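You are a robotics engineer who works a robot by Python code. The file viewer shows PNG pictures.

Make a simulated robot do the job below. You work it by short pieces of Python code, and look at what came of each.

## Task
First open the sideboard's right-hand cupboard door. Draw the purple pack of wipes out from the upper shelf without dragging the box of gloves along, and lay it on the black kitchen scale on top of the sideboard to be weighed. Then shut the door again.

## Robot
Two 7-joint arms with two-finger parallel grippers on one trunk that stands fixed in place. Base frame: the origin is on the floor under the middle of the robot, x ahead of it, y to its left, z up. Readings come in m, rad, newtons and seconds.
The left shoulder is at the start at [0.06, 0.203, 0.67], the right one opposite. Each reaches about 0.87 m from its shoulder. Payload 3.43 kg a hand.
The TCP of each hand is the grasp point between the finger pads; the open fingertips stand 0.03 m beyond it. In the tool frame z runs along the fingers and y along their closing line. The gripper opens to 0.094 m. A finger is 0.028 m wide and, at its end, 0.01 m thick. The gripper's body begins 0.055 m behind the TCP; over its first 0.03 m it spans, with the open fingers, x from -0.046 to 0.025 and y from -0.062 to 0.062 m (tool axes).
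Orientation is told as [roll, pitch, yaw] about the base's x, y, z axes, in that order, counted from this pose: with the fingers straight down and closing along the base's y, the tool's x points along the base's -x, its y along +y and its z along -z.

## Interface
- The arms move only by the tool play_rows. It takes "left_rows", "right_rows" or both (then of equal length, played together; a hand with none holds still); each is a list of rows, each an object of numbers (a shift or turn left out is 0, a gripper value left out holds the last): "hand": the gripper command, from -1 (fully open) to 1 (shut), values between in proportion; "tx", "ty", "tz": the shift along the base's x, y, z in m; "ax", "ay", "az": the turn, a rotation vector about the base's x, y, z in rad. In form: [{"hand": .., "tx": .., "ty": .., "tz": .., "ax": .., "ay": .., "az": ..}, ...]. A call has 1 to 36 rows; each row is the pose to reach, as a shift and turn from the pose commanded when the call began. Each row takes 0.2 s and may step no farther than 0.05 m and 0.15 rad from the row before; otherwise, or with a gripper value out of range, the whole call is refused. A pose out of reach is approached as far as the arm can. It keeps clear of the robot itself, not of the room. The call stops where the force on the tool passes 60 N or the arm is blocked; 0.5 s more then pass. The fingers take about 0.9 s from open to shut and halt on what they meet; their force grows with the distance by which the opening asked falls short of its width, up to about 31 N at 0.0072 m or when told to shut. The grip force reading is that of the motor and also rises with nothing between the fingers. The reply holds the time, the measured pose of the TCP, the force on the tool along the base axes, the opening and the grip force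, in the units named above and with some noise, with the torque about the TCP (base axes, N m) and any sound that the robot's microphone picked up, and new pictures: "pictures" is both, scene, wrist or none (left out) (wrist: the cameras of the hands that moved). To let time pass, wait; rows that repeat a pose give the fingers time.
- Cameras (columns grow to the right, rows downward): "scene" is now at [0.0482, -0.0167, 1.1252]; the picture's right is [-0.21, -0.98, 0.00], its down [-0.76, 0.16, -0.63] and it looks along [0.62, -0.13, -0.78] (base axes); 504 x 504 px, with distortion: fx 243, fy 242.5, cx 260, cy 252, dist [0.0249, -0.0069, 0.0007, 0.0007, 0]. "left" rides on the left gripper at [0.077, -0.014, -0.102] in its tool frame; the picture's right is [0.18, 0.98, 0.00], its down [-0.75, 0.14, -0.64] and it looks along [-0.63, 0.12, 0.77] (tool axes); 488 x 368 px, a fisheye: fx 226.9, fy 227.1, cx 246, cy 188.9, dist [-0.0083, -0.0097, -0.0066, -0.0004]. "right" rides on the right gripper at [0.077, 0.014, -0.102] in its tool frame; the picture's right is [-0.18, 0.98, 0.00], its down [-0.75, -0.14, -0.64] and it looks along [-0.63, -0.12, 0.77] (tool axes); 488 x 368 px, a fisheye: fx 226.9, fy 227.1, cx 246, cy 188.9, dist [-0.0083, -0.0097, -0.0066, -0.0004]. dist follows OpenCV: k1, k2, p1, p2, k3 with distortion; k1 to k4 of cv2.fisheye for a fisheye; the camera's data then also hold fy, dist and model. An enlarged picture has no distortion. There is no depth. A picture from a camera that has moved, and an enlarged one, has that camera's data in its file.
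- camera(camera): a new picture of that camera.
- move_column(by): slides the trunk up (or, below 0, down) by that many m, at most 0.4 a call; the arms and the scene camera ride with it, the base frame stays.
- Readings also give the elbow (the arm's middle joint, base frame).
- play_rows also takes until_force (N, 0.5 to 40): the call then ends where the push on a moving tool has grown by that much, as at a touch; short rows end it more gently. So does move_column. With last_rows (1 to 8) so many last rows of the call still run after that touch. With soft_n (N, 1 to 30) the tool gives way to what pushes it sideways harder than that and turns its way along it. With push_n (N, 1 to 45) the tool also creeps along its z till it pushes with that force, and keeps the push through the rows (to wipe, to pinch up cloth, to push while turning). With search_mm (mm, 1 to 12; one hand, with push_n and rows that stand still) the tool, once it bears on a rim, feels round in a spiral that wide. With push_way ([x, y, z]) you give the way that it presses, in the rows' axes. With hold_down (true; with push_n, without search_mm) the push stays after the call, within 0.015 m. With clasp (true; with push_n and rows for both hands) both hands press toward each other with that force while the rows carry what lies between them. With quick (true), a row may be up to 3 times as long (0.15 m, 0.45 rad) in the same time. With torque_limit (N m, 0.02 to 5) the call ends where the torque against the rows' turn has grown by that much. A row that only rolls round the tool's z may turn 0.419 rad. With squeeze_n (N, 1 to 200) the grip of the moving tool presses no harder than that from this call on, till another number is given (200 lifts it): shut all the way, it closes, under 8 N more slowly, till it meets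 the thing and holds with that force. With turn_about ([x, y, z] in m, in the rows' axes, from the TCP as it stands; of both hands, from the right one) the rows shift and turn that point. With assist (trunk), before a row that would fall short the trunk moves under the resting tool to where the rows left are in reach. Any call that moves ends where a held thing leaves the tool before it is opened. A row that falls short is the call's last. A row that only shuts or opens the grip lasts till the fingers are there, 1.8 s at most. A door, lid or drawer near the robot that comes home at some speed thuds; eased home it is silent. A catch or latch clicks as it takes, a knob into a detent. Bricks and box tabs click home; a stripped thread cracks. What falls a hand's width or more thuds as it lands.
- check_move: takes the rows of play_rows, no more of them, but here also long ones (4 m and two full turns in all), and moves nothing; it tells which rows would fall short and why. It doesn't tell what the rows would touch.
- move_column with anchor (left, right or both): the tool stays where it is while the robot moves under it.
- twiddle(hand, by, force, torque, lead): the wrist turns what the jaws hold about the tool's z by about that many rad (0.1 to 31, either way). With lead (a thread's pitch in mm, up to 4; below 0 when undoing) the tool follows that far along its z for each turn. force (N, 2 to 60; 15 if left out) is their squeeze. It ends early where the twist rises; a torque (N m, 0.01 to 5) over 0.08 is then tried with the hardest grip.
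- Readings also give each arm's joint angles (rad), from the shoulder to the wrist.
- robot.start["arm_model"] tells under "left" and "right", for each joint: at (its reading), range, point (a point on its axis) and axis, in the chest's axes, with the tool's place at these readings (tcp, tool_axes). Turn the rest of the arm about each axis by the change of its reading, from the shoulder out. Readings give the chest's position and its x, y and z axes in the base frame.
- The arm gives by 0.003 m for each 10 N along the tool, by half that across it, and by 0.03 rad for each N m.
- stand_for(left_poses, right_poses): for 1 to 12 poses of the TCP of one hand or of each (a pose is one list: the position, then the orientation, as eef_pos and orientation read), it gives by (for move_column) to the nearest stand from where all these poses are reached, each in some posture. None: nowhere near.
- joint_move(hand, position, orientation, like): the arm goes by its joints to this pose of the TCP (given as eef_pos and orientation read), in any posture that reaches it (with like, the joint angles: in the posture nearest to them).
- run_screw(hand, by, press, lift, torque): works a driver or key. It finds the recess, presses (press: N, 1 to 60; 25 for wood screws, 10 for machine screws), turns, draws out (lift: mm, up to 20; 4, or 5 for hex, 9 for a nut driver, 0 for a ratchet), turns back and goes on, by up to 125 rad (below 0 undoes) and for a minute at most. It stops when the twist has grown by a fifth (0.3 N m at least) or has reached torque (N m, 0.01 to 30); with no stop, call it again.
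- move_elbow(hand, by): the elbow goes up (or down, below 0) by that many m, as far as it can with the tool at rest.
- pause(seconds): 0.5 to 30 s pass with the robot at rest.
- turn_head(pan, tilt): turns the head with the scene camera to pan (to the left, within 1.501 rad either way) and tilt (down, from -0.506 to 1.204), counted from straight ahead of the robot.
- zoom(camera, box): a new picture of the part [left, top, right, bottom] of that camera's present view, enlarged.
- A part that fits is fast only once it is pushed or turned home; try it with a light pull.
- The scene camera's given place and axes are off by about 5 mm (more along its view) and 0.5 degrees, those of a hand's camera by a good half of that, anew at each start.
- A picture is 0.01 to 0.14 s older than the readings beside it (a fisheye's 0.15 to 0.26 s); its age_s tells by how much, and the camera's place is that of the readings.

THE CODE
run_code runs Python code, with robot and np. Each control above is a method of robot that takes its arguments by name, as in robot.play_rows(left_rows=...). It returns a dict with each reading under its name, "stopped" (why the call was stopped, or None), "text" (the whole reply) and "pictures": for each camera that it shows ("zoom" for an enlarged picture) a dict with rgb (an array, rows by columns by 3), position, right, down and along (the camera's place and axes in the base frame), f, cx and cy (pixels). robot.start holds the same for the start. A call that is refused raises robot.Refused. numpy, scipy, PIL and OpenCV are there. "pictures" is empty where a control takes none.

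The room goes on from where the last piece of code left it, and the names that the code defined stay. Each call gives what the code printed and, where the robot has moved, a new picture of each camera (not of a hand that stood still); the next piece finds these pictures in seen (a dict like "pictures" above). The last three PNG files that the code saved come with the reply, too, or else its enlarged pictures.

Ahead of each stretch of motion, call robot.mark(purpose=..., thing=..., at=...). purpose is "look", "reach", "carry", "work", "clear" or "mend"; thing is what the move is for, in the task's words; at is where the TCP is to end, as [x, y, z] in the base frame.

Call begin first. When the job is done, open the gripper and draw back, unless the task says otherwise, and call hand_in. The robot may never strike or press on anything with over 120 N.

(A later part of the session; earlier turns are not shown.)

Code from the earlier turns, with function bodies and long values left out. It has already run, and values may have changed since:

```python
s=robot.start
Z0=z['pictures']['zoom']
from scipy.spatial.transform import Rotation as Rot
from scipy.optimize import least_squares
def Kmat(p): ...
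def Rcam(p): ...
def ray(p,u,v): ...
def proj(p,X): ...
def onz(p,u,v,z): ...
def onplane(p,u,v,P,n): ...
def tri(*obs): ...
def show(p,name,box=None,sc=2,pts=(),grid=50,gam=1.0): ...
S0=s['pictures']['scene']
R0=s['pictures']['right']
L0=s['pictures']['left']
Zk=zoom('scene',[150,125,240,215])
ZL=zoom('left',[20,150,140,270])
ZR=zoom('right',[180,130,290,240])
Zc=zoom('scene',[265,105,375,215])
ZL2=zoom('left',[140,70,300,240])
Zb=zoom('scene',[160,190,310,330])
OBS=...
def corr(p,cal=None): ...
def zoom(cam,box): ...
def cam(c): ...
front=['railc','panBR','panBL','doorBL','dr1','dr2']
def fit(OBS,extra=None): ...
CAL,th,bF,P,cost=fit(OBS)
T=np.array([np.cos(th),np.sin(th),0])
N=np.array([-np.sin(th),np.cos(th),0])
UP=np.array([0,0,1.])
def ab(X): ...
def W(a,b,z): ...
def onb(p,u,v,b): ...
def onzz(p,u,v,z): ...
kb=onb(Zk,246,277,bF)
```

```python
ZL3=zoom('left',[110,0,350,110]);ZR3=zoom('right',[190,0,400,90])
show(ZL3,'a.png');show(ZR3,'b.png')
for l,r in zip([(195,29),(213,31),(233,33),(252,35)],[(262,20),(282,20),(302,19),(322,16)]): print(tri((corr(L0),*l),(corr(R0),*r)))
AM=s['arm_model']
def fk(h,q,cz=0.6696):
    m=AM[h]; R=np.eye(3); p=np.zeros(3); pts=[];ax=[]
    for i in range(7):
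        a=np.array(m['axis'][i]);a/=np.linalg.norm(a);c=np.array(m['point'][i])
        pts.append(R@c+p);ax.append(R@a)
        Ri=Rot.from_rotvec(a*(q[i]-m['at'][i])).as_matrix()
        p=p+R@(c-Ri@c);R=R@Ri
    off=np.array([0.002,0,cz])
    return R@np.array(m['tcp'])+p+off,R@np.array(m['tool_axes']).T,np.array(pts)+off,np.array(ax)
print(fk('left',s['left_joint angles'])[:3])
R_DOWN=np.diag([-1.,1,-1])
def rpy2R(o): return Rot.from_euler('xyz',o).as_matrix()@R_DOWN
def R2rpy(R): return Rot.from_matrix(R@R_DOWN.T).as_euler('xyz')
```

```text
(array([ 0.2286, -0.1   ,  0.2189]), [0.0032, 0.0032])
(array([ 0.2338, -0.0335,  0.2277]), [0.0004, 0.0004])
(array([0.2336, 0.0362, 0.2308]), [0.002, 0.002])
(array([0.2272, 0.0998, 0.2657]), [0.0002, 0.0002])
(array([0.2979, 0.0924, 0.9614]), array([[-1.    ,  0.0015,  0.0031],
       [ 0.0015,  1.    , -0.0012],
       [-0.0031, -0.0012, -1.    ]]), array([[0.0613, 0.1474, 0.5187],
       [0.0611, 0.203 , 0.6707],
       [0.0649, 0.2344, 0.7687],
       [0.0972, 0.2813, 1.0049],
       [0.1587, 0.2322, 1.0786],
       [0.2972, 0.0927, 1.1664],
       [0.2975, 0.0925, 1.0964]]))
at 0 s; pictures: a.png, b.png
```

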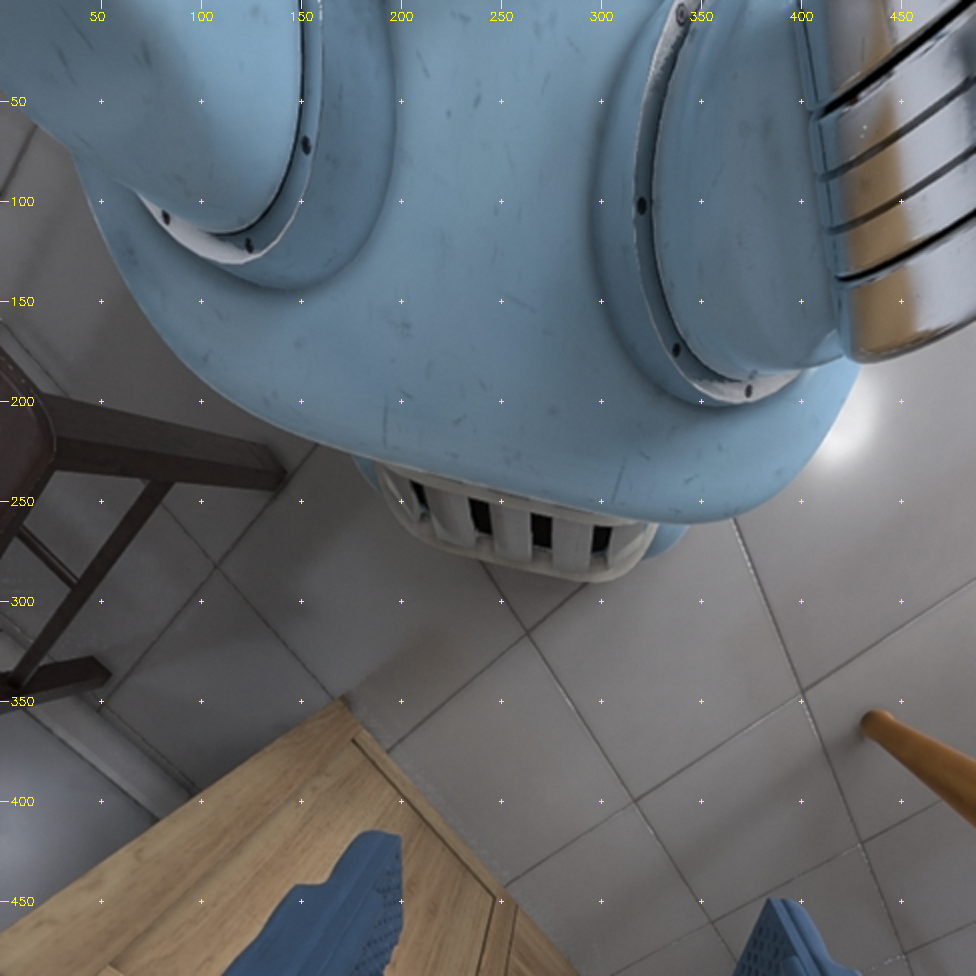

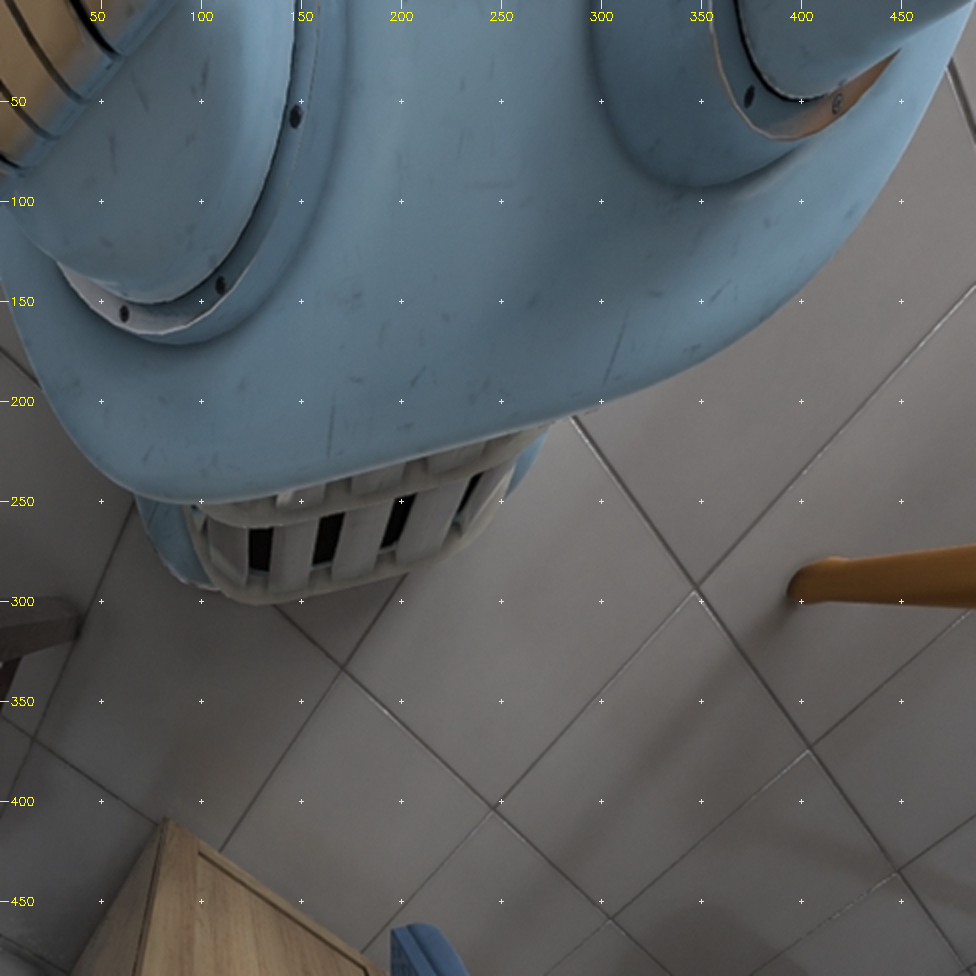

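```python
cl,cr=corr(ZL3),corr(ZR3)
print('slot bottoms',tri((cl,241,266),(cr,161,282.5)),tri((cl,271,272.5),(cr,196,272.5)),tri((cl,300,276),(cr,230,258)))
print('scratch',tri((cl,193,210),(cr,165,212)),tri((cl,310,238),(cr,308,172)))
for z in (0.12,0.18,0.24):
    print(z,[onz(cl,u,v,z)[:2].round(3).tolist() for u,v in((205,268),(240,281),(280,289),(300,291),(315,286),(330,279),(341,267))])
    print(z,[onz(cr,u,v,z)[:2].round(3).tolist() for u,v in((125,302),(160,298),(200,289),(222,280),(240,263),(258,243),(275,215))])
for z in (0.4,0.45,0.5):
    print(z,[onz(cl,u,v,z)[:2].round(3).tolist() for u,v in((100,186),(160,221),(250,245),(330,261),(370,260),(400,235),(425,195))])
    print(z,[onz(cr,u,v,z)[:2].round(3).tolist() for u,v in((60,238),(100,252),(200,231),(290,206),(370,170),(420,118),(460,50))])
    print(z,[onz(corr(S0),u,v,z)[:2].round(3).tolist() for u,v in((335,375),(300,360),(250,368),(200,380),(160,395),(135,415))])
```

```text
slot bottoms (array([ 0.2499, -0.0341,  0.2075]), [0.0024, 0.0024]) (array([0.2481, 0.0373, 0.2152]), [0.0021, 0.0021]) (array([0.2403, 0.1057, 0.2135]), [0.0005, 0.0005])
scratch (array([ 0.1894, -0.0685,  0.4944]), [0.0007, 0.0007]) (array([0.1881, 0.1016, 0.4955]), [0.0, 0.0])
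0.12 [[0.271, -0.138], [0.281, -0.046], [0.279, 0.061], [0.273, 0.115], [0.255, 0.153], [0.233, 0.188], [0.204, 0.21]]
0.12 [[0.271, -0.108], [0.279, -0.024], [0.28, 0.07], [0.273, 0.12], [0.251, 0.159], [0.226, 0.194], [0.189, 0.224]]
0.18 [[0.268, -0.124], [0.278, -0.038], [0.275, 0.062], [0.27, 0.113], [0.253, 0.148], [0.233, 0.181], [0.205, 0.201]]
0.18 [[0.27, -0.112], [0.278, -0.033], [0.279, 0.055], [0.272, 0.102], [0.252, 0.138], [0.228, 0.172], [0.193, 0.199]]
0.24 [[0.265, -0.11], [0.274, -0.03], [0.272, 0.063], [0.267, 0.11], [0.251, 0.143], [0.232, 0.174], [0.206, 0.193]]
0.24 [[0.269, -0.115], [0.277, -0.042], [0.277, 0.04], [0.272, 0.084], [0.252, 0.118], [0.23, 0.149], [0.198, 0.174]]
0.4 [[0.185, -0.237], [0.208, -0.148], [0.21, 0.004], [0.205, 0.148], [0.191, 0.219], [0.15, 0.258], [0.098, 0.277]]
0.4 [[0.174, -0.213], [0.2, -0.155], [0.206, -0.001], [0.205, 0.128], [0.19, 0.231], [0.155, 0.279], [0.111, 0.303]]
0.4 [[0.164, -0.26], [0.22, -0.179], [0.229, -0.036], [0.229, 0.1], [0.216, 0.203], [0.185, 0.261]]
0.45 [[0.187, -0.213], [0.209, -0.131], [0.211, 0.01], [0.207, 0.143], [0.193, 0.208], [0.155, 0.244], [0.107, 0.262]]
0.45 [[0.181, -0.209], [0.205, -0.156], [0.21, -0.013], [0.209, 0.106], [0.195, 0.201], [0.163, 0.246], [0.122, 0.267]]
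0.45 [[0.156, -0.243], [0.208, -0.168], [0.217, -0.035], [0.216, 0.092], [0.204, 0.187], [0.176, 0.241]]
0.5 [[0.19, -0.19], [0.211, -0.114], [0.212, 0.015], [0.208, 0.137], [0.196, 0.197], [0.161, 0.23], [0.117, 0.247]]
0.5 [[0.187, -0.206], [0.209, -0.157], [0.214, -0.026], [0.213, 0.084], [0.201, 0.171], [0.171, 0.212], [0.133, 0.232]]
0.5 [[0.148, -0.227], [0.196, -0.157], [0.204, -0.034], [0.204, 0.084], [0.193, 0.172], [0.166, 0.222]]
at 0 s; pictures: none, as the robot has not moved
```

```python
q0=np.array(s['left_joint angles'])
for q4 in (0.035,0.2,0.4,0.8,1.356,2,2.3,2.565):
    q=q0.copy();q[3]=q4;p=fk('left',q)[2];print(q4,np.linalg.norm(p[5]-p[1]).round(3))
def ik(h,pos,R,qi,cz=0.6696,w=0.02,margin=0.03):
    rg=np.array(AM[h]['range']);lo,hi=rg[:,0]+margin,rg[:,1]-margin
    qi=np.clip(qi,lo+1e-4,hi-1e-4);q=qi.copy()
    for it in range(80):
        p,Rr,pts,ax=fk(h,q,cz)
        e=np.r_[pos-p,0.3*Rot.from_matrix(R@Rr.T).as_rotvec()]
        if np.linalg.norm(e)<2e-4: break
        J=np.r_[np.cross(ax,p-pts).T,0.3*ax.T]
        act=np.ones(7,bool)
        for _ in range(3):
            Ja=J*act; dq=Ja.T@np.linalg.solve(Ja@Ja.T+w**2*np.eye(6),e)
            bad=((q<=lo+1e-6)&(dq<0))|((q>=hi-1e-6)&(dq>0))
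            if not bad.any(): break
            act&=~bad
        dq*=min(1,0.3/(abs(dq).max()+1e-9)); q=np.clip(q+dq,lo,hi)
    return q,np.linalg.norm(e)
def Rtool(yaw,pitch,roll=0):
    # fingers point along yaw, pitched down; roll 0: closing line level, camera (tool +x) underneath; roll 180: camera on top
    y,p=np.radians([yaw,pitch])
    z=np.array([np.cos(y)*np.cos(p),np.sin(y)*np.cos(p),-np.sin(p)]);yy=np.array([-np.sin(y),np.cos(y),0]);x=np.cross(yy,z)
    return np.array([x,yy,z]).T@Rot.from_euler('z',roll,degrees=True).as_matrix()
print(Rtool(0,90))
HINGE=W(0.165,-0.55,0);KNOB=W(0.595,-0.519,0.654)
def Rz(d): return Rot.from_euler('z',d,degrees=True).as_matrix()
def knob(t): return HINGE+Rz(t)@(KNOB-HINGE)
from scipy.spatial.transform import Slerp
def lin(p0,Ra,p1,Rb,n):
    sl=Slerp([0,1],Rot.from_matrix([Ra,Rb]));return [(p0+(p1-p0)*u,sl(u).as_matrix()) for u in np.arange(1,n+1)/n]
def track(h,path,q,cz):
    out=[]
    for p,R in path:
        q,e=ik(h,p,R,q,cz);out.append((q,e))
    return out
pL=np.array(s['left_eef_pos'])
for cz in (0.67,0.6,0.52):
  for roll in (0,90,-90,179,-179):
    pa=lin(pL,R_DOWN,knob(0),Rtool(-45,25,roll),20)+[(knob(t),Rtool(-45+t,25+t/70*25,roll)) for t in np.arange(5,71,5)]
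    o=track('left',pa,q0,cz)
    print(cz,roll,'maxerr %.3f'%max(e for q,e in o),o[19][0].round(2),o[-1][0].round(2))
```

```text
0.035 0.661
0.2 0.664
0.4 0.661
0.8 0.636
1.356 0.56
2 0.419
2.3 0.337
2.565 0.259
[[-1.  0.  0.]
 [ 0.  1.  0.]
 [-0.  0. -1.]]
0.67 0 maxerr 0.029 [ 0.23  1.01  0.6   1.11  0.11  0.34 -1.11] [-0.45  0.08  0.59  2.54  2.11 -1.14 -1.01]
0.67 90 maxerr 0.029 [ 0.4   1.19  1.09  1.11 -0.87  0.44 -2.05] [-2.04  1.85 -2.07  2.54  1.07  1.22 -1.75]
0.67 -90 maxerr 0.029 [0.05 0.95 0.22 1.11 0.78 0.42 0.04] [ 0.23  0.24  1.34  2.54  2.04 -1.32  0.66]
0.67 179 maxerr 0.029 [-0.13  0.94 -0.13  1.11  1.18  0.55  1.44] [-2.22  0.21 -1.28  2.54  2.25 -0.94  1.98]
0.67 -179 maxerr 0.029 [-0.13  0.94 -0.13  1.11  1.18  0.55  1.41] [-2.22  0.21 -1.28  2.54  2.25 -0.94  1.94]
0.6 0 maxerr 0.021 [-0.25  0.89 -0.3   1.02  1.12  0.66 -1.5 ] [-1.4  -0.12 -0.3   2.48  2.2  -1.28 -1.19]
0.6 90 maxerr 0.022 [ 0.08  0.9   0.38  1.02  0.33  0.48 -2.69] [-2.22  1.48 -2.11  2.48  0.72  0.99 -1.54]
0.6 -90 maxerr 0.024 [-0.37  0.94 -0.59  1.02  1.37  0.78  0.01] [-1.4  -0.12 -0.3   2.48  2.2  -1.28  0.38]
0.6 179 maxerr 0.031 [-0.33  0.92 -0.49  1.02  1.29  0.73  1.61] [-1.39 -0.12 -0.29  2.48  2.2  -1.28  1.97]
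0.6 -179 maxerr 0.031 [-0.33  0.92 -0.49  1.02  1.29  0.74  1.58] [-1.39 -0.12 -0.29  2.48  2.2  -1.28  1.94]
0.52 0 maxerr 0.084 [-0.26  0.87 -0.28  0.82  0.87  0.77 -1.19] [-2.22  1.35 -2.23  2.26  0.51  1.11  0.12]
0.52 90 maxerr 0.084 [-0.15  0.86  0.01  0.82  0.58  0.7  -2.65] [-2.22  1.35 -2.23  2.26  0.52  1.11 -1.45]
0.52 -90 maxerr 0.088 [-0.24  0.86 -0.22  0.82  0.8   0.75  0.4 ] [-2.22  1.35 -2.23  2.26  0.51  1.11  1.69]
0.52 179 maxerr 0.095 [-0.1   0.86  0.12  0.82  0.46  0.68  2.13] [-1.99  1.6  -2.4   2.26  0.77  1.33  2.97]
0.52 -179 maxerr 0.094 [-0.1   0.86  0.11  0.82  0.47  0.68  2.09] [-2.02  1.57 -2.38  2.26  0.74  1.3   2.97]
at 0 s; pictures: none, as the robot has not moved
```

```python
ST=dict(s)
def upd(r):
    for k,v in r.items():
        if k!='pictures': ST[k]=v
    return r
CMD={h:(np.array(s[h+'_eef_pos']),rpy2R(s[h+'_orientation'])) for h in('left','right')}
def meas(h): return np.array(ST[h+'_eef_pos']),rpy2R(ST[h+'_orientation'])
def mkrows(h,path,grip=None,base=None):
    p0,R0_=base or CMD[h]; rows=[]
    for i,(p,R) in enumerate(path):
        d=p-p0;a=Rot.from_matrix(R@R0_.T).as_rotvec()
        r=dict(zip(('tx','ty','tz','ax','ay','az'),map(float,np.r_[d,a])))
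        g=grip[i] if isinstance(grip,(list,np.ndarray)) else grip
        if g is not None: r['hand']=float(g)
        rows.append(r)
    return rows
def gw(w): return 1-2*w/0.094
YAW0=np.degrees(th)-90
def Rknob(t,al=50,ga=35):
    return Rz(t)@Rot.from_rotvec(-N*np.radians(ga)).as_matrix()@Rtool(YAW0,al)
def Pknob(t,al=50,ga=35,back=0.016):
    R=Rknob(t,al,ga);return knob(t)-back*R[:,2],R
print(ab(Rknob(0)[:,2]))
for al,ga in((50,35),(50,45),(45,40),(55,30)):
    pa=lin(pL,R_DOWN,*Pknob(0,al,ga,0.1),16)+[Pknob(0,al,ga,b) for b in(.07,.04,.016)]+[Pknob(t,al,ga) for t in np.arange(5,71,5)]
    o=track('left',pa,q0,0.67)
    print(al,ga,'maxerr %.3f'%max(e for q,e in o),o[18][0].round(2),o[-1][0].round(2),fk('left',o[-1][0])[2][[3,5]].round(2).tolist())
    print(robot.check_move(left_rows=mkrows('left',pa))['text'])
```

```text
[ 0.4394 -0.6428 -0.6275]
50 35 maxerr 0.000 [-0.29  0.86 -0.04  1.23 -0.88  0.34 -0.17] [-2.1   0.81 -1.24  2.39 -0.41  1.01  1.2 ] [[-0.04, 0.06, 0.97], [0.21, -0.04, 0.79]]
every row is in reach
50 45 maxerr 0.000 [-0.42  0.86 -0.22  1.32 -1.39  0.25  0.34] [-1.31  0.48 -0.28  2.34 -0.79  1.46  1.65] [[0.12, 0.13, 1.0], [0.22, -0.06, 0.77]]
every row is in reach
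45 40 maxerr 0.000 [-0.34  0.84 -0.16  1.33 -1.24  0.15  0.19] [-2.19  1.1  -1.36  2.41 -0.21  0.92  0.91] [[-0.09, -0.0, 0.9], [0.2, -0.05, 0.77]]
every row is in reach
55 30 maxerr 0.000 [-0.27  0.9   0.    1.09 -0.7   0.53 -0.32] [-1.83  0.45 -0.91  2.38 -0.63  1.18  1.52] [[0.04, 0.15, 1.01], [0.22, -0.03, 0.81]]
every row is in reach
at 0 s; pictures: scene
```

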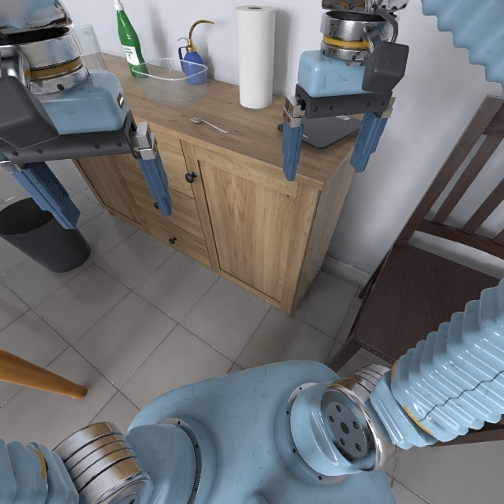

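```python
def resample(way,v=0.035,w=0.11,ease=True,n=None):
    # way: list of (p,R), first = start; gives evenly timed rows with eased ends
    Ps=np.array([p for p,R in way]);Rs=Rot.from_matrix([R for p,R in way])
    dl=np.maximum(np.linalg.norm(np.diff(Ps,axis=0),axis=1)/v,(Rs[1:]*Rs[:-1].inv()).magnitude()/w)+1e-9
    c=np.r_[0,np.cumsum(dl)];L=c[-1]
    if n is None: n=int(np.ceil(L))+(2 if ease else 0)
    sp=np.ones(n)
    if ease and n>=3:
        ramp=np.minimum(1,(np.minimum(np.arange(n),np.arange(n)[::-1])+1)/3.);sp=ramp
    u=np.clip(np.cumsum(sp)/sp.sum()*L,0,L);sl=Slerp(c,Rs)
    return [(np.array([np.interp(x,c,Ps[:,k]) for k in range(3)]),sl(x).as_matrix()) for x in u]
def rep(r,h):
    print('stopped:',r['stopped'],'| t',r['clock'])
    for hh in ([h] if isinstance(h,str) else h):
        print(hh,'pos',r[hh+'_eef_pos'],'ab',ab(np.array(r[hh+'_eef_pos'])),'ori',r[hh+'_orientation'],'F',r[hh+'_ft_force'],'M',r[hh+'_ft_torque'],'w',r[hh+'_width'],'gf',r[hh+'_grasp_force'],'\n  q',r[hh+'_joint angles'],'elbow',r[hh+'_elbow'],'chest',r['chest position'])
    for k in r:
        if k not in s: print(k,r[k])
def play(h,path,grip=None,**kw):
    r=upd(robot.play_rows(**{h+'_rows':mkrows(h,path,grip)},**kw))
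    if r['stopped'] or any(k in kw for k in('soft_n','push_n')): CMD[h]=meas(h)
    else: CMD[h]=path[-1]
    rep(r,h); m=meas(h); print('  err',(m[0]-path[-1][0]).round(4),Rot.from_matrix(m[1]@path[-1][1].T).as_rotvec().round(3))
    return r
AL,GA=52,35
pre=Pknob(0,AL,GA,0.085)
path=resample([CMD['left'],pre]);print(len(path))
robot.mark(purpose='reach',thing='knob of the right-hand cupboard door',at=Pknob(0,AL,GA)[0].tolist())
r=play('left',path,grip=gw(0.066))
print(r['text'])
```

```text
17
stopped: None | t 4.7
left pos [0.7191, 0.0665, 0.7099] ab [ 0.554  -0.4633  0.7099] ori [0.726, -0.531, -1.204] F [-0.2, -0.4, 0.2] M [-0.02, 0.03, -0.02] w 0.0657 gf 0.2 
  q [-0.367, 0.651, -0.079, 1.44, -0.913, 0.389, -0.093] elbow [0.2844, 0.2119, 0.9313] chest [0.0014, 0.0003, 0.6703]
left joints allow a turn about the tool's z of [3.142, -4.538]
  err [-0.0042  0.0006  0.001 ] [-0.002 -0.    -0.001]
clock: 4.7
left_eef_pos: [0.7191, 0.0665, 0.7099]
left_orientation: [0.726, -0.531, -1.204]
left_ft_force: [-0.2, -0.4, 0.2]
left_ft_torque: [-0.02, 0.03, -0.02]
left_width: 0.0657
left_grasp_force: 0.2
left_joint angles: [-0.367, 0.651, -0.079, 1.44, -0.913, 0.389, -0.093]
left_elbow: [0.2844, 0.2119, 0.9313]
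right_eef_pos: [0.3365, -0.1802, 0.9587]
right_orientation: [0.0, 0.001, -0.001]
right_ft_force: [0.4, 0.1, 0.0]
right_ft_torque: [-0.01, 0.0, 0.0]
right_width: 0.0939
right_grasp_force: 0.1
right_joint angles: [-0.201, 0.002, 0.408, 1.318, -0.316, 2.007, 0.501]
right_elbow: [0.0885, -0.3012, 1.0011]
left joints allow a turn about the tool's z of: [3.142, -4.538]
trunk travel left (down, up): [-0.225, 0.025]
chest position: [0.0014, 0.0003, 0.6703]
chest axes: [[1.0, 0.0, -0.0023], [0.0, 1.0, 0.0004], [0.0023, -0.0004, 1.0]]
head pan, tilt: [-0.213, 0.888]
at 5 s; pictures: scene, left
```

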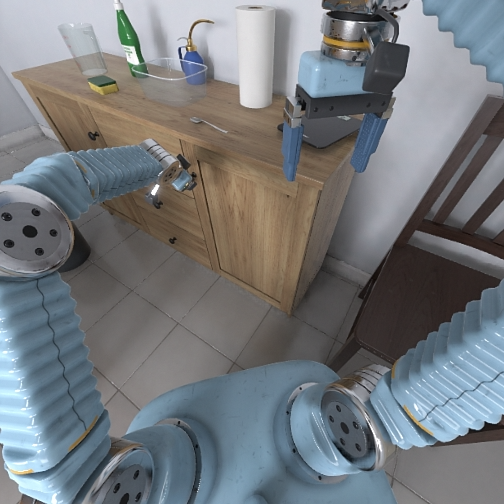

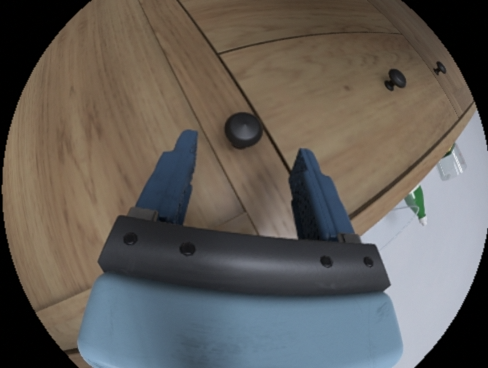

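```python
L1=cam('left');ZL4=zoom('left',[150,35,345,230])
print(robot.camera(camera='left')['text'])
print(ZL4['position'],L1['position'])
show(corr(ZL4),'a.png',pts=[KNOB,W(*kb),P['dr2'],W(.5651,bF,.7192)])
```

```text
taken
[0.612  0.1324 0.7287] [0.612  0.1324 0.7287]
at 5 s; pictures: a.png
```

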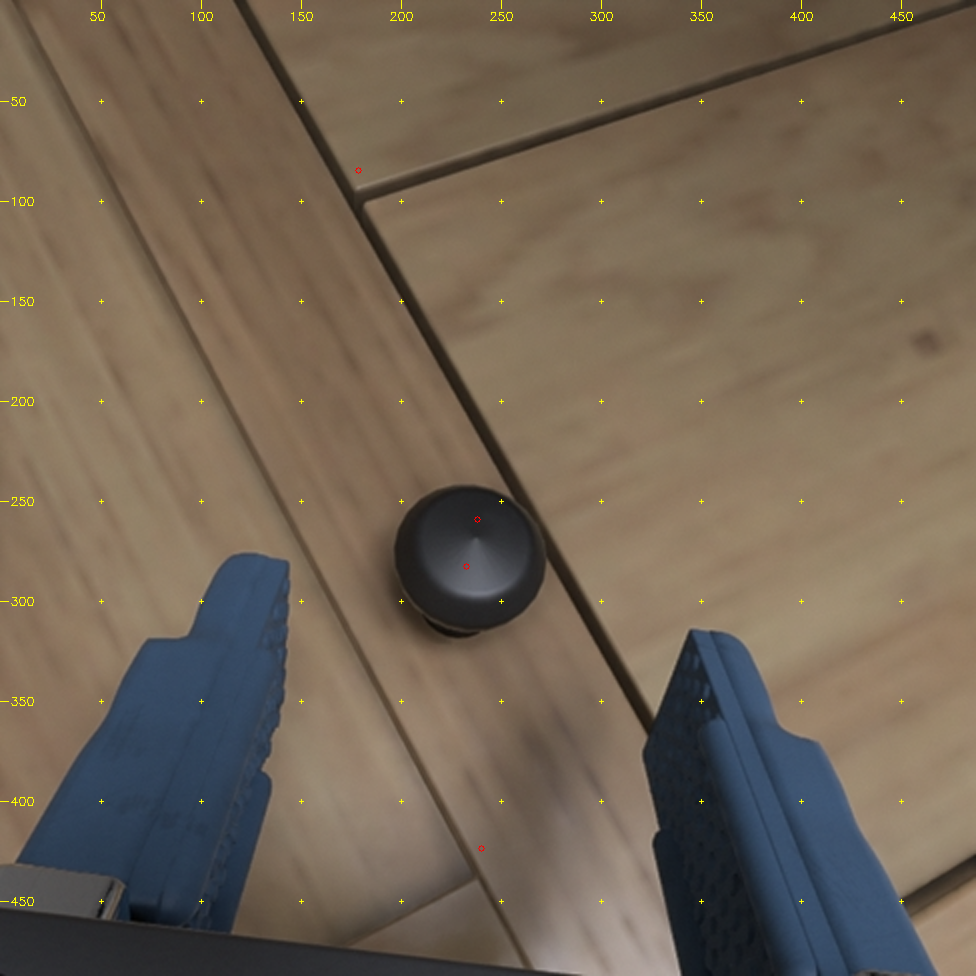

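```python
OBS['knob']=[(Zk,219.5,296),(ZL4,234,278.5)]
OBS['dr2']=[(Zk,247,415),(ZL2,234.5,436),(ZL4,178.5,98.5)]
OBS['railL']=[(Zk,263,192.5),(ZL4,236,438.5)]
front.append('railL')
ex=lambda P,t,n,b:[(P['railL']-P['railc'])[2]/.001,(P['railL']-P['panBL'])@t/.001]
CAL,th,bF,P,cost=fit(OBS,ex)
print(CAL,np.degrees(th),bF,cost)
T=np.array([np.cos(th),np.sin(th),0]);N=np.array([-np.sin(th),np.cos(th),0])
for k in P: print(k,P[k],ab(P[k]),tri(*[(corr(p),u,v) for p,u,v in OBS[k]])[1])
print('knob base',onb(Zk,246,277,bF),'R edge',onb(Zc,248,387,bF),onb(ZR,153,269,bF))
d1=ray(ZL4,196.5,276)[1];d2=ray(ZL4,272,281)[1];print('diam',np.linalg.norm(d1-d2)*np.linalg.norm(P['knob']-ZL4['position']))
print(tri((corr(Zk),219.5,296),(ZL4,234,278.5)))
```

```text
{'scene': array([ 0.0065,  0.0087, -0.0024,  0.0038, -0.0026, -0.0033]), 'left': array([ 0.0015,  0.0005,  0.0009,  0.    , -0.0002, -0.0027]), 'right': array([-0.0015,  0.0001,  0.0017, -0.0004, -0.0009, -0.0007])} 45.153146312737896 -0.5390670572647779 9.896889714878913
topc [ 0.4794 -0.2653  0.8006] [ 0.15   -0.5269  0.8006] [0.0001, 0.0003, 0.0005]
railc [ 0.5341 -0.2275  0.7241] [ 0.2154 -0.5391  0.7241] [0.0005, 0.0004, 0.0001]
knot [ 0.5569 -0.2132  0.7144] [ 0.2415 -0.5452  0.7144] [0.0005, 0.0009, 0.0004]
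panBR [ 0.5341 -0.2275  0.133 ] [ 0.2154 -0.5391  0.133 ] [0.0003, 0.0003]
panBL [0.7766 0.0163 0.1334] [ 0.5592 -0.5391  0.1334] [0.0006, 0.0006]
doorBL [0.818  0.0577 0.0788] [ 0.6177 -0.5393  0.0788] [0.0011, 0.0011]
dr1 [0.818  0.0581 0.3105] [ 0.6181 -0.539   0.3105] [0.0001, 0.0001]
dr2 [0.8181 0.0583 0.546 ] [ 0.6183 -0.5389  0.546 ] [0.0008, 0.0007, 0.0005]
lknob [0.9459 0.231  0.2108] [ 0.8309 -0.5077  0.2108] [0.0, 0.0]
tile [0.5993 0.2516 0.    ] [ 0.601  -0.2475  0.    ] [0.0008, 0.0008]
disp [ 0.7295 -0.4326  0.8216] [ 0.2077 -0.8223  0.8216] [0.0002, 0.0002]
disp2 [ 0.7462 -0.4535  0.8211] [ 0.2047 -0.8488  0.8211] [0.0008, 0.0008]
H [ 0.6579 -0.2837  0.8216] [ 0.2628 -0.6665  0.8216] [0.0, 0.0]
knob [0.7791 0.0539 0.6614] [ 0.5876 -0.5144  0.6614] [0.0001, 0.0001]
railL [0.7763 0.0163 0.7241] [ 0.559  -0.5389  0.7241] [0.0004, 0.0004]
knob base [ 0.5897 -0.5391  0.6601] R edge [ 0.1595 -0.5391  0.7717] [ 0.1602 -0.5391  0.7658]
diam 0.03312327111603516
(array([0.7774, 0.0538, 0.6629]), [0.0002, 0.0002])
at 5 s; pictures: none, as the robot has not moved
```

```python
KNOB=W(0.5882,-0.5143,0.6615);HINGE=W(0.163,-0.548,0);YAW0=np.degrees(th)-90
CMD['left']=meas('left')
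g=Pknob(0,AL,GA,0.016)
path=resample([CMD['left'],g],v=0.022)
r=play('left',path+[g],grip=[gw(0.066)]*len(path)+[1])
```

```text
stopped: None | t 6.7
left pos [0.7701, 0.0538, 0.6697] ab [ 0.5812 -0.5081  0.6697] ori [0.723, -0.528, -1.208] F [-2.2, -2.9, -0.6] M [0.0, 0.16, -0.09] w 0.0335 gf 31.4 
  q [-0.304, 0.843, -0.033, 1.218, -0.878, 0.403, -0.168] elbow [0.327, 0.1941, 0.8868] chest [0.0015, 0.0001, 0.6703]
left joints allow a turn about the tool's z of [2.967, -4.538]
  err [ 0.0027 -0.0024 -0.0021] [-0.001  0.003 -0.006]
at 7 s; pictures: scene, left
```

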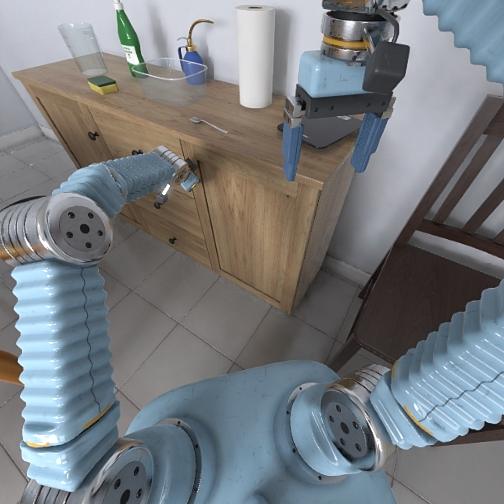

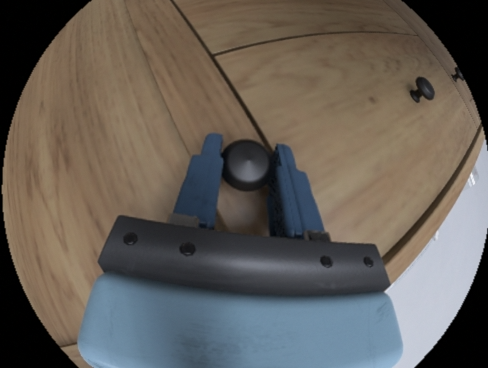

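```python
G0=meas('left');CMD['left']=G0
def arc(pose,t,H=None):
    H=HINGE if H is None else H
    return H+Rz(t)@(pose[0]-H),Rz(t)@pose[1]
ang=np.cumsum([.5,.8,1.2,1.6,2,2.4,2.5,2.5,2.5,2.5,2.5,2.5,2.5,2.5,2.5,2.5,1.5])
path=[arc(G0,t) for t in ang];print(ang[-1])
robot.mark(purpose='work',thing='right-hand cupboard door (pull open)',at=arc(G0,70)[0].tolist())
r=play('left',path,grip=1,soft_n=6)
```

```text
35.0
stopped: None | t 10.5
left pos [0.5376, 0.1523, 0.6697] ab [ 0.4871 -0.2738  0.6697] ori [0.738, -0.527, -0.601] F [0.4, 6.3, -0.1] M [0.24, 0.02, -0.11] w 0.0335 gf 30.8 
  q [-1.29, 0.562, -1.04, 2.147, -1.314, 0.463, 1.077] elbow [0.1424, 0.1309, 0.9926] chest [0.0013, 0.0006, 0.6703]
left joints allow a turn about the tool's z of [4.014, -4.189]
  err [0.002  0.0043 0.    ] [ 0.011 -0.006  0.004]
at 11 s; pictures: scene, left
```

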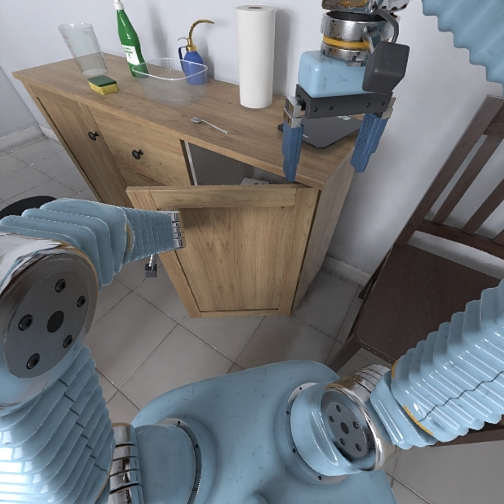

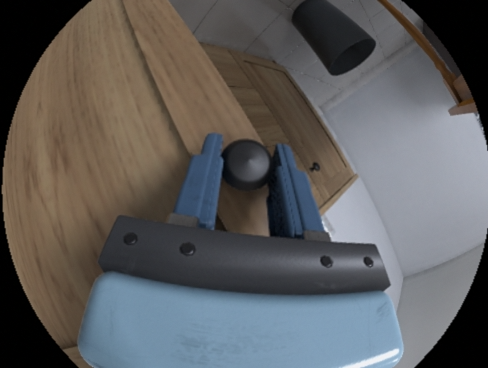

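```python
HINGE=W(0.160,-0.539,0)
G1=meas('left');CMD['left']=G1
ang=np.cumsum([1.2,2,2.5,2.5,2.5,2.5,2.5,2.5,2.5,2.5,2.5,2.5,2.3,2,1.6,1.2,.7])
path=[arc(G1,t) for t in ang];print(ang[-1])
c=robot.check_move(left_rows=mkrows('left',path))['text'];print(c)
if 'every row' in c:
    r=play('left',path,grip=1,soft_n=6)
```

```text
36.00000000000001
every row is in reach
stopped: None | t 14.5
left pos [0.2812, 0.0975, 0.6707] ab [ 0.2674 -0.1306  0.6707] ori [0.743, -0.526, 0.029] F [-1.7, 2.9, -0.3] M [0.07, 0.24, 0.07] w 0.0333 gf 31.4 
  q [-1.868, 0.506, -0.911, 2.372, -0.623, 1.241, 1.492] elbow [0.0317, 0.1269, 1.0037] chest [0.0012, -0.0011, 0.6691]
left joints allow a turn about the tool's z of [4.712, -0.873]
  err [-0.002   0.0002  0.001 ] [0.004 0.001 0.004]
at 14 s; pictures: scene, left
```

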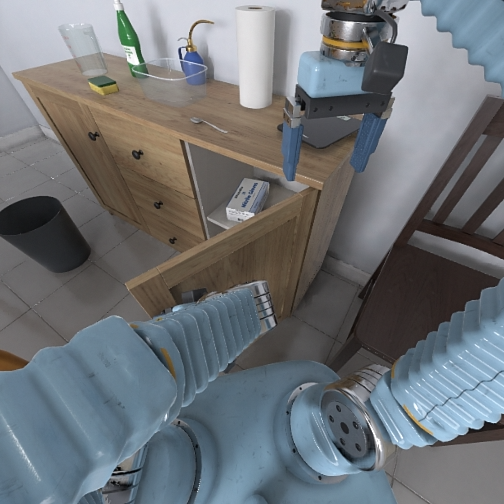

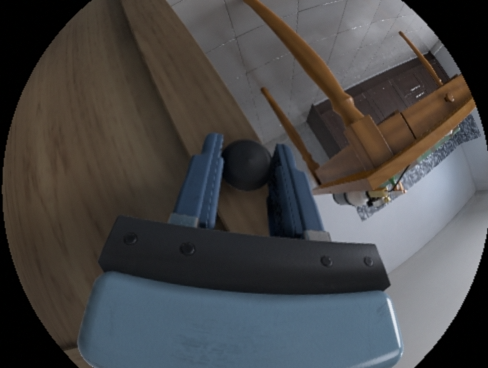

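```python
S1=cam('scene');Zs=zoom('scene',[185,135,305,255]);Zs2=zoom('scene',[210,165,280,235]);R1=cam('right')
show(Zs,'a.png');show(Zs2,'b.png');show(R1,'c.png')
```

```text
at 14 s; pictures: a.png, b.png, c.png
```

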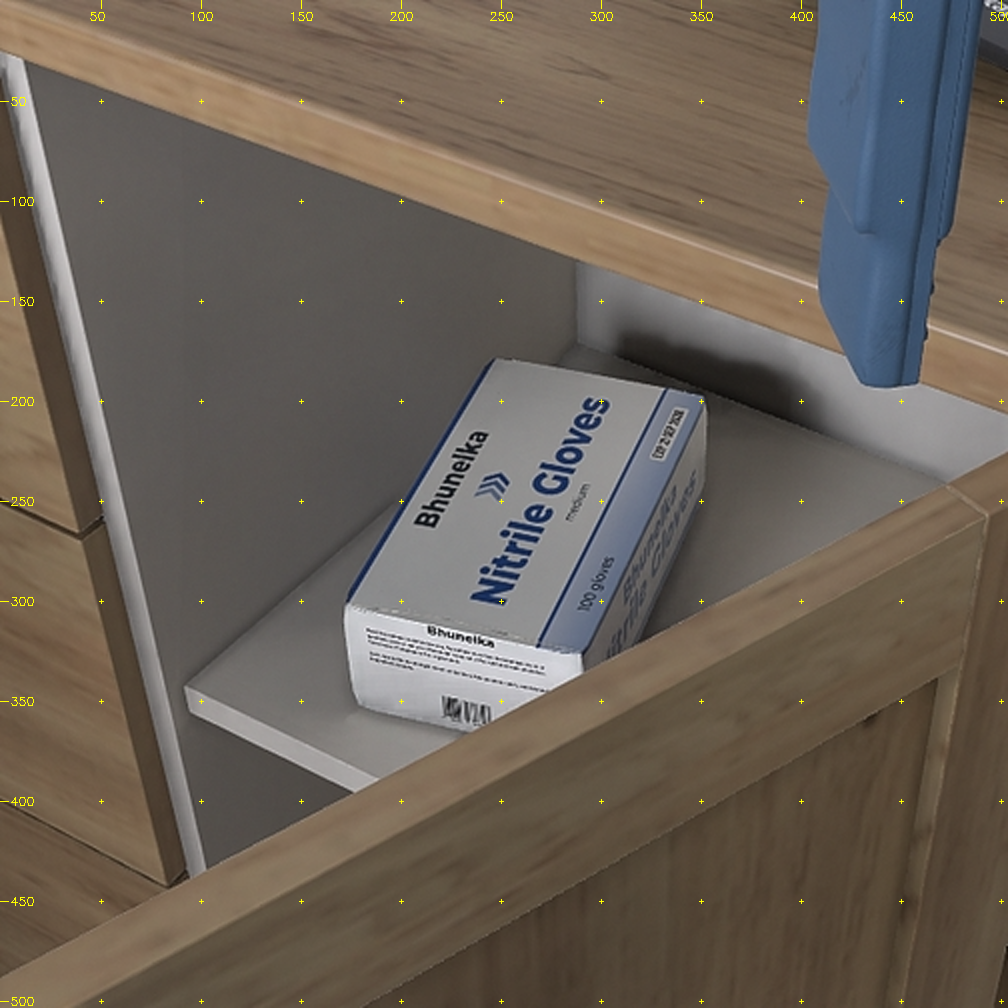

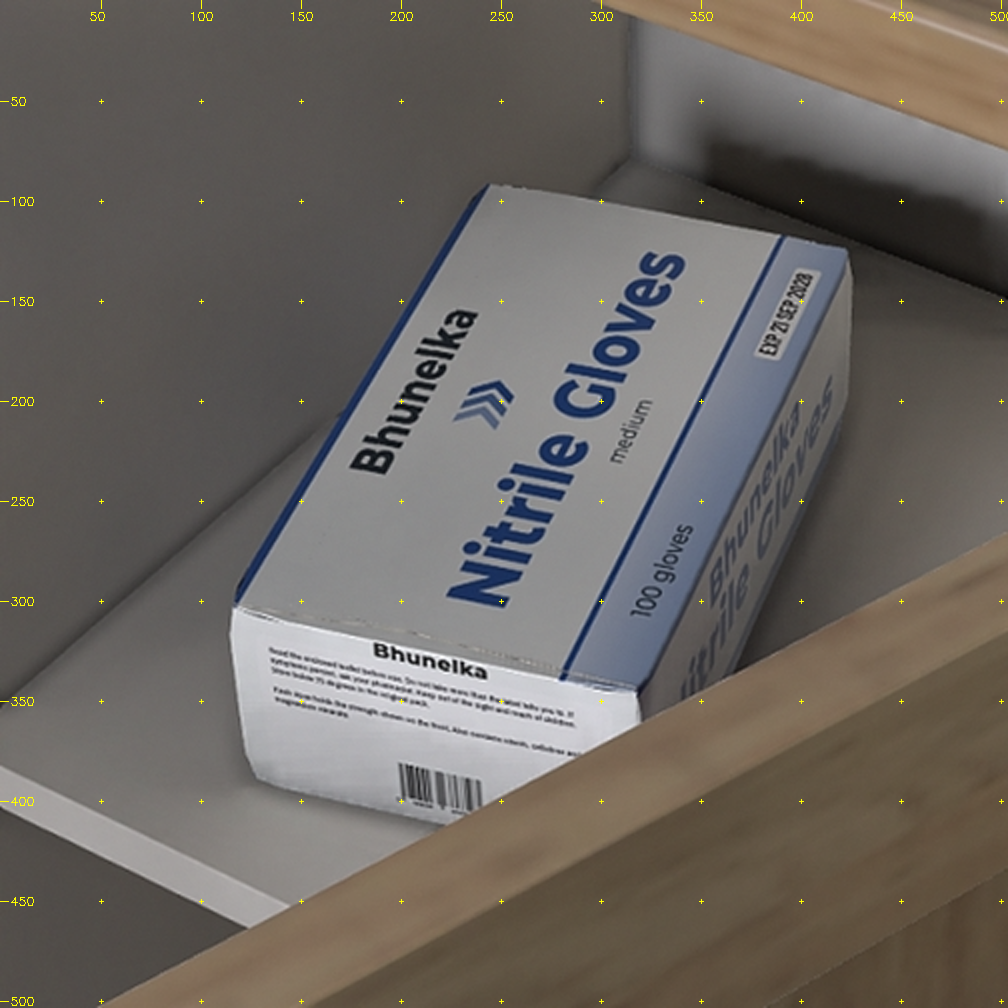

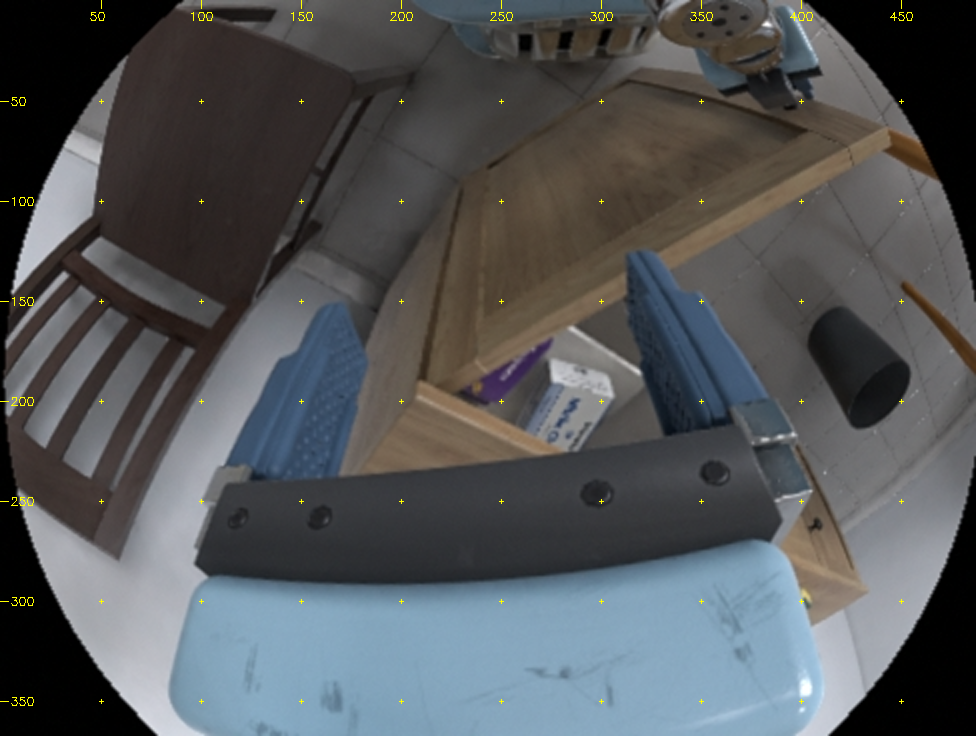

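```python
ZR5=zoom('right',[222,135,332,245]);ZR6=zoom('right',[260,0,380,90])
show(ZR5,'a.png',gam=0.8);show(ZR6,'b.png')
```

```text
at 14 s; pictures: a.png, b.png
```

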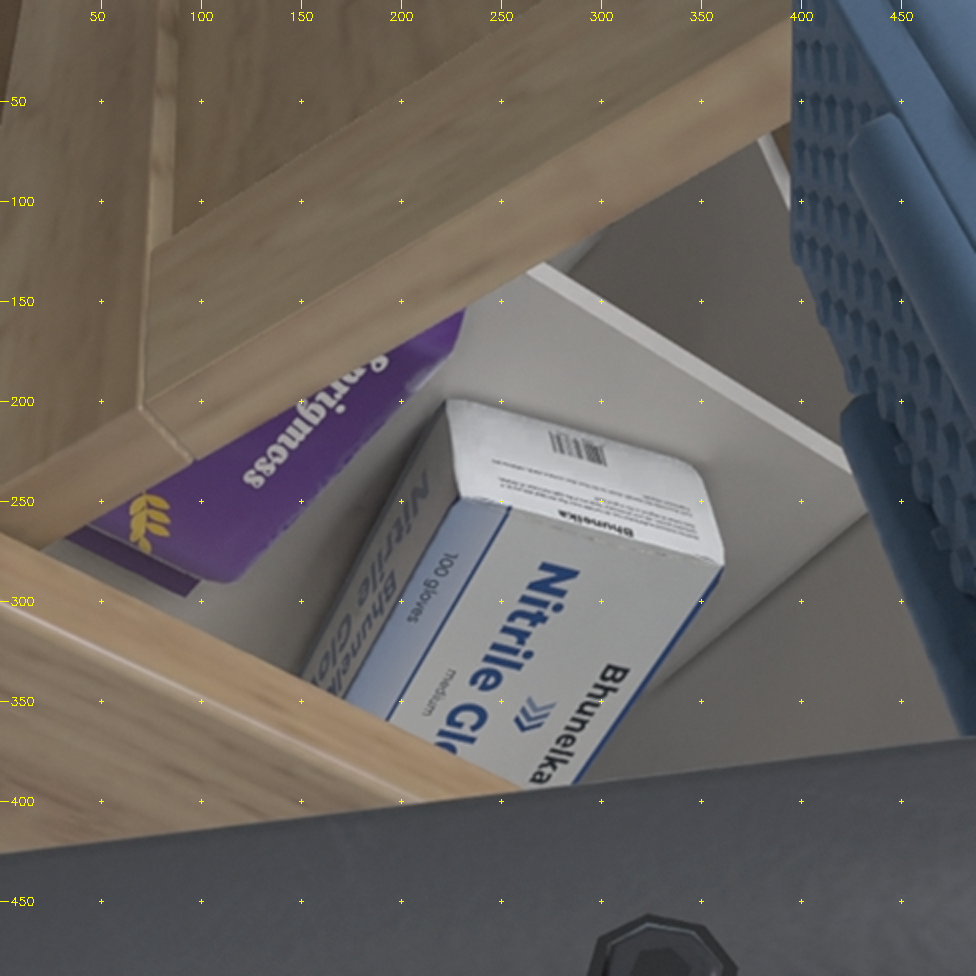

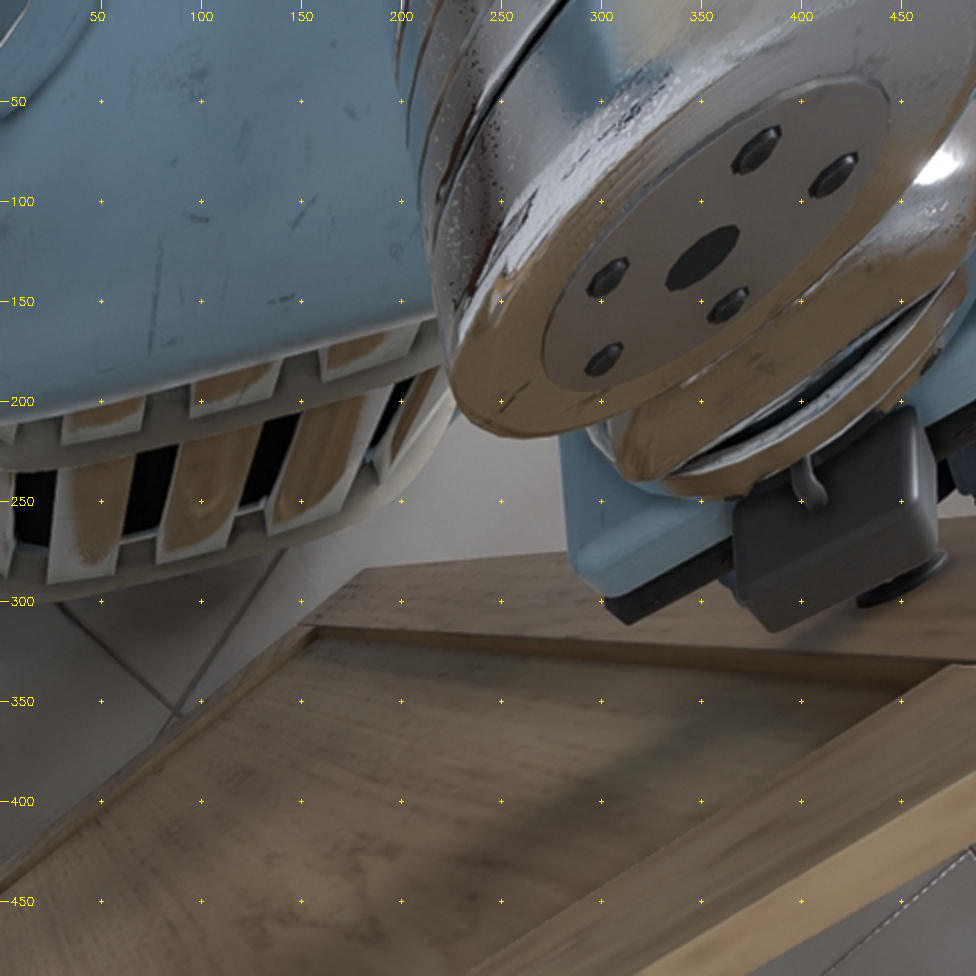

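```python
def trc(*o):
    X,e=tri(*[(corr(p),u,v) for p,u,v in o]);return ab(X),e
print('box top FL',trc((Zs2,116,303),(ZR5,362,282)))
print('box top FR',trc((Zs2,318,346),(ZR5,228,249)))
print('box stripe',trc((Zs2,281,338),(ZR5,254.5,253.5)))
print('box bot FL',trc((Zs2,128,389),(ZR5,346,233)))
def ona(p,u,v,a): return ab(onplane(corr(p),u,v,W(a,0,0),T))
print('wall front',onb(Zs,50,255,-0.559),onb(Zs,60,255,-0.559))
print('shelf FL',ona(Zs,93,343,0.609),ona(Zs,95,355,0.609),'BL',ona(Zs,288,170,0.609))
for z in(0.42,0.44,0.46):
    print(z,'shelf edge',onzz(Zs,93,343,z),onzz(Zs,191,388,z),onzz(ZR5,262,136,z),onzz(ZR5,424,236,z),'boxFR',onzz(ZR5,223,200,z))
for z in(0.45,0.47,0.49):
    print(z,'pack',[onzz(ZR5,u,v,z).round(3)[:2].tolist() for u,v in((232,153),(228,174),(116,291),(45,262),(93,298))])
print('door top tip',onzz(S1,127,282,0.775),onzz(R1,444,65,0.775),onzz(R1,444,75,0.775),trc((Zs,493,258),(ZR5,70,203)))
```

```text
box top FL (array([ 0.5279, -0.6084,  0.4992]), [0.0001, 0.0001])
box top FR (array([ 0.4208, -0.647 ,  0.491 ]), [0.0001, 0.0001])
box stripe (array([ 0.436, -0.634,  0.499]), [0.0, 0.0])
box bot FL (array([ 0.5284, -0.6095,  0.4348]), [0.0005, 0.0005])
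wall front [ 0.6239 -0.559   0.5451] [ 0.6106 -0.559   0.5507]
shelf FL [ 0.609  -0.5741  0.4337] [ 0.609  -0.5733  0.4181] BL [ 0.609  -0.927   0.4373]
0.42 shelf edge [ 0.6207 -0.5845  0.42  ] [ 0.4983 -0.5868  0.42  ] [ 0.4114 -0.58    0.42  ] [ 0.6    -0.5806  0.42  ] boxFR [ 0.4265 -0.6493  0.42  ]
0.44 shelf edge [ 0.6037 -0.5693  0.44  ] [ 0.4848 -0.5716  0.44  ] [ 0.4006 -0.5713  0.44  ] [ 0.5832 -0.5719  0.44  ] boxFR [ 0.4152 -0.6384  0.44  ]
0.46 shelf edge [ 0.5867 -0.5542  0.46  ] [ 0.4713 -0.5565  0.46  ] [ 0.3898 -0.5625  0.46  ] [ 0.5665 -0.5631  0.46  ] boxFR [ 0.4038 -0.6275  0.46  ]
0.45 pack [[0.386, -0.592], [0.396, -0.61], [0.395, -0.766], [0.324, -0.772], [0.383, -0.785]]
0.47 pack [[0.375, -0.583], [0.385, -0.6], [0.384, -0.751], [0.316, -0.757], [0.372, -0.769]]
0.49 pack [[0.365, -0.573], [0.375, -0.59], [0.373, -0.736], [0.307, -0.741], [0.362, -0.753]]
door top tip [ 0.3267 -0.1173  0.775 ] [ 0.3157 -0.108   0.775 ] [ 0.329  -0.1202  0.775 ] (array([ 0.1793, -0.4915,  0.7731]), [0.0007, 0.0007])
at 14 s; pictures: none, as the robot has not moved
```

```python
print('table foot',onz(corr(S0),85,393,0),onz(corr(L0),347,93,0),onz(corr(L0),383,195,0))
for z in(.72,.76): print('table corner',onz(corr(L0),424,186,z),onz(corr(L0),416,299,z),onz(corr(L0),484,150,z))
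print('scale',[onzz(Zc,u,v,0.8215).round(3)[:2].tolist() for u,v in((252,190),(58,97),(170,158),(428,107),(380,45),(440,72),(178,43))],[onzz(ZL,u,v,0.8215).round(3)[:2].tolist() for u,v in((243,252),(126,287),(265,350),(364,329),(252,340))])
print('top back',onzz(ZL,114,301,0.80),'towel',onzz(Z0,215,88,0.80))
def skel(p,h,q,cz,name,rad=(.055,.05,.05),sc=2):
    tp,R,pts,ax=fk(h,q,cz);pl=[]
    for (A,B),rr in zip(((pts[1],pts[3]),(pts[3],pts[5]),(pts[5],pts[6])),rad):
        for u in np.linspace(0,1,12):
            X=A+(B-A)*u;sd=np.cross(B-A,X-p['position']);sd/=np.linalg.norm(sd)
            for Y in(X,X+rr*sd,X-rr*sd):
                d=Y-p['position']
                if d@p['along']/np.linalg.norm(d)>0.45: pl.append(Y)
    show(corr(p),name,pts=pl,sc=sc)
skel(S1,'left',ST['left_joint angles'],.669,'a.png')
skel(S0,'right',s['right_joint angles'],.669,'b.png')
Zh=zoom('scene',[265,0,450,185]);show(Zh,'c.png')
```

```text
table foot [0.3819 0.6154 0.    ] [0.3831 0.6225 0.    ] [0.9654 1.2196 0.    ]
table corner [0.4093 0.5661 0.72  ] [1.2386 1.4306 0.72  ] [0.2299 0.7807 0.72  ]
table corner [0.3872 0.5088 0.76  ] [1.1195 1.2721 0.76  ] [0.2288 0.6983 0.76  ]
scale [[0.211, -0.638], [0.358, -0.679], [0.266, -0.646], [0.162, -0.792], [0.218, -0.865], [0.172, -0.846], [0.332, -0.793]] [[0.206, -0.639], [0.155, -0.823], [0.309, -0.871], [0.358, -0.697], [0.287, -0.852]]
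top back [ 0.1498 -0.9427  0.8   ] towel [ 0.5154 -0.8009  0.8   ]
at 14 s; pictures: a.png, b.png, c.png
```

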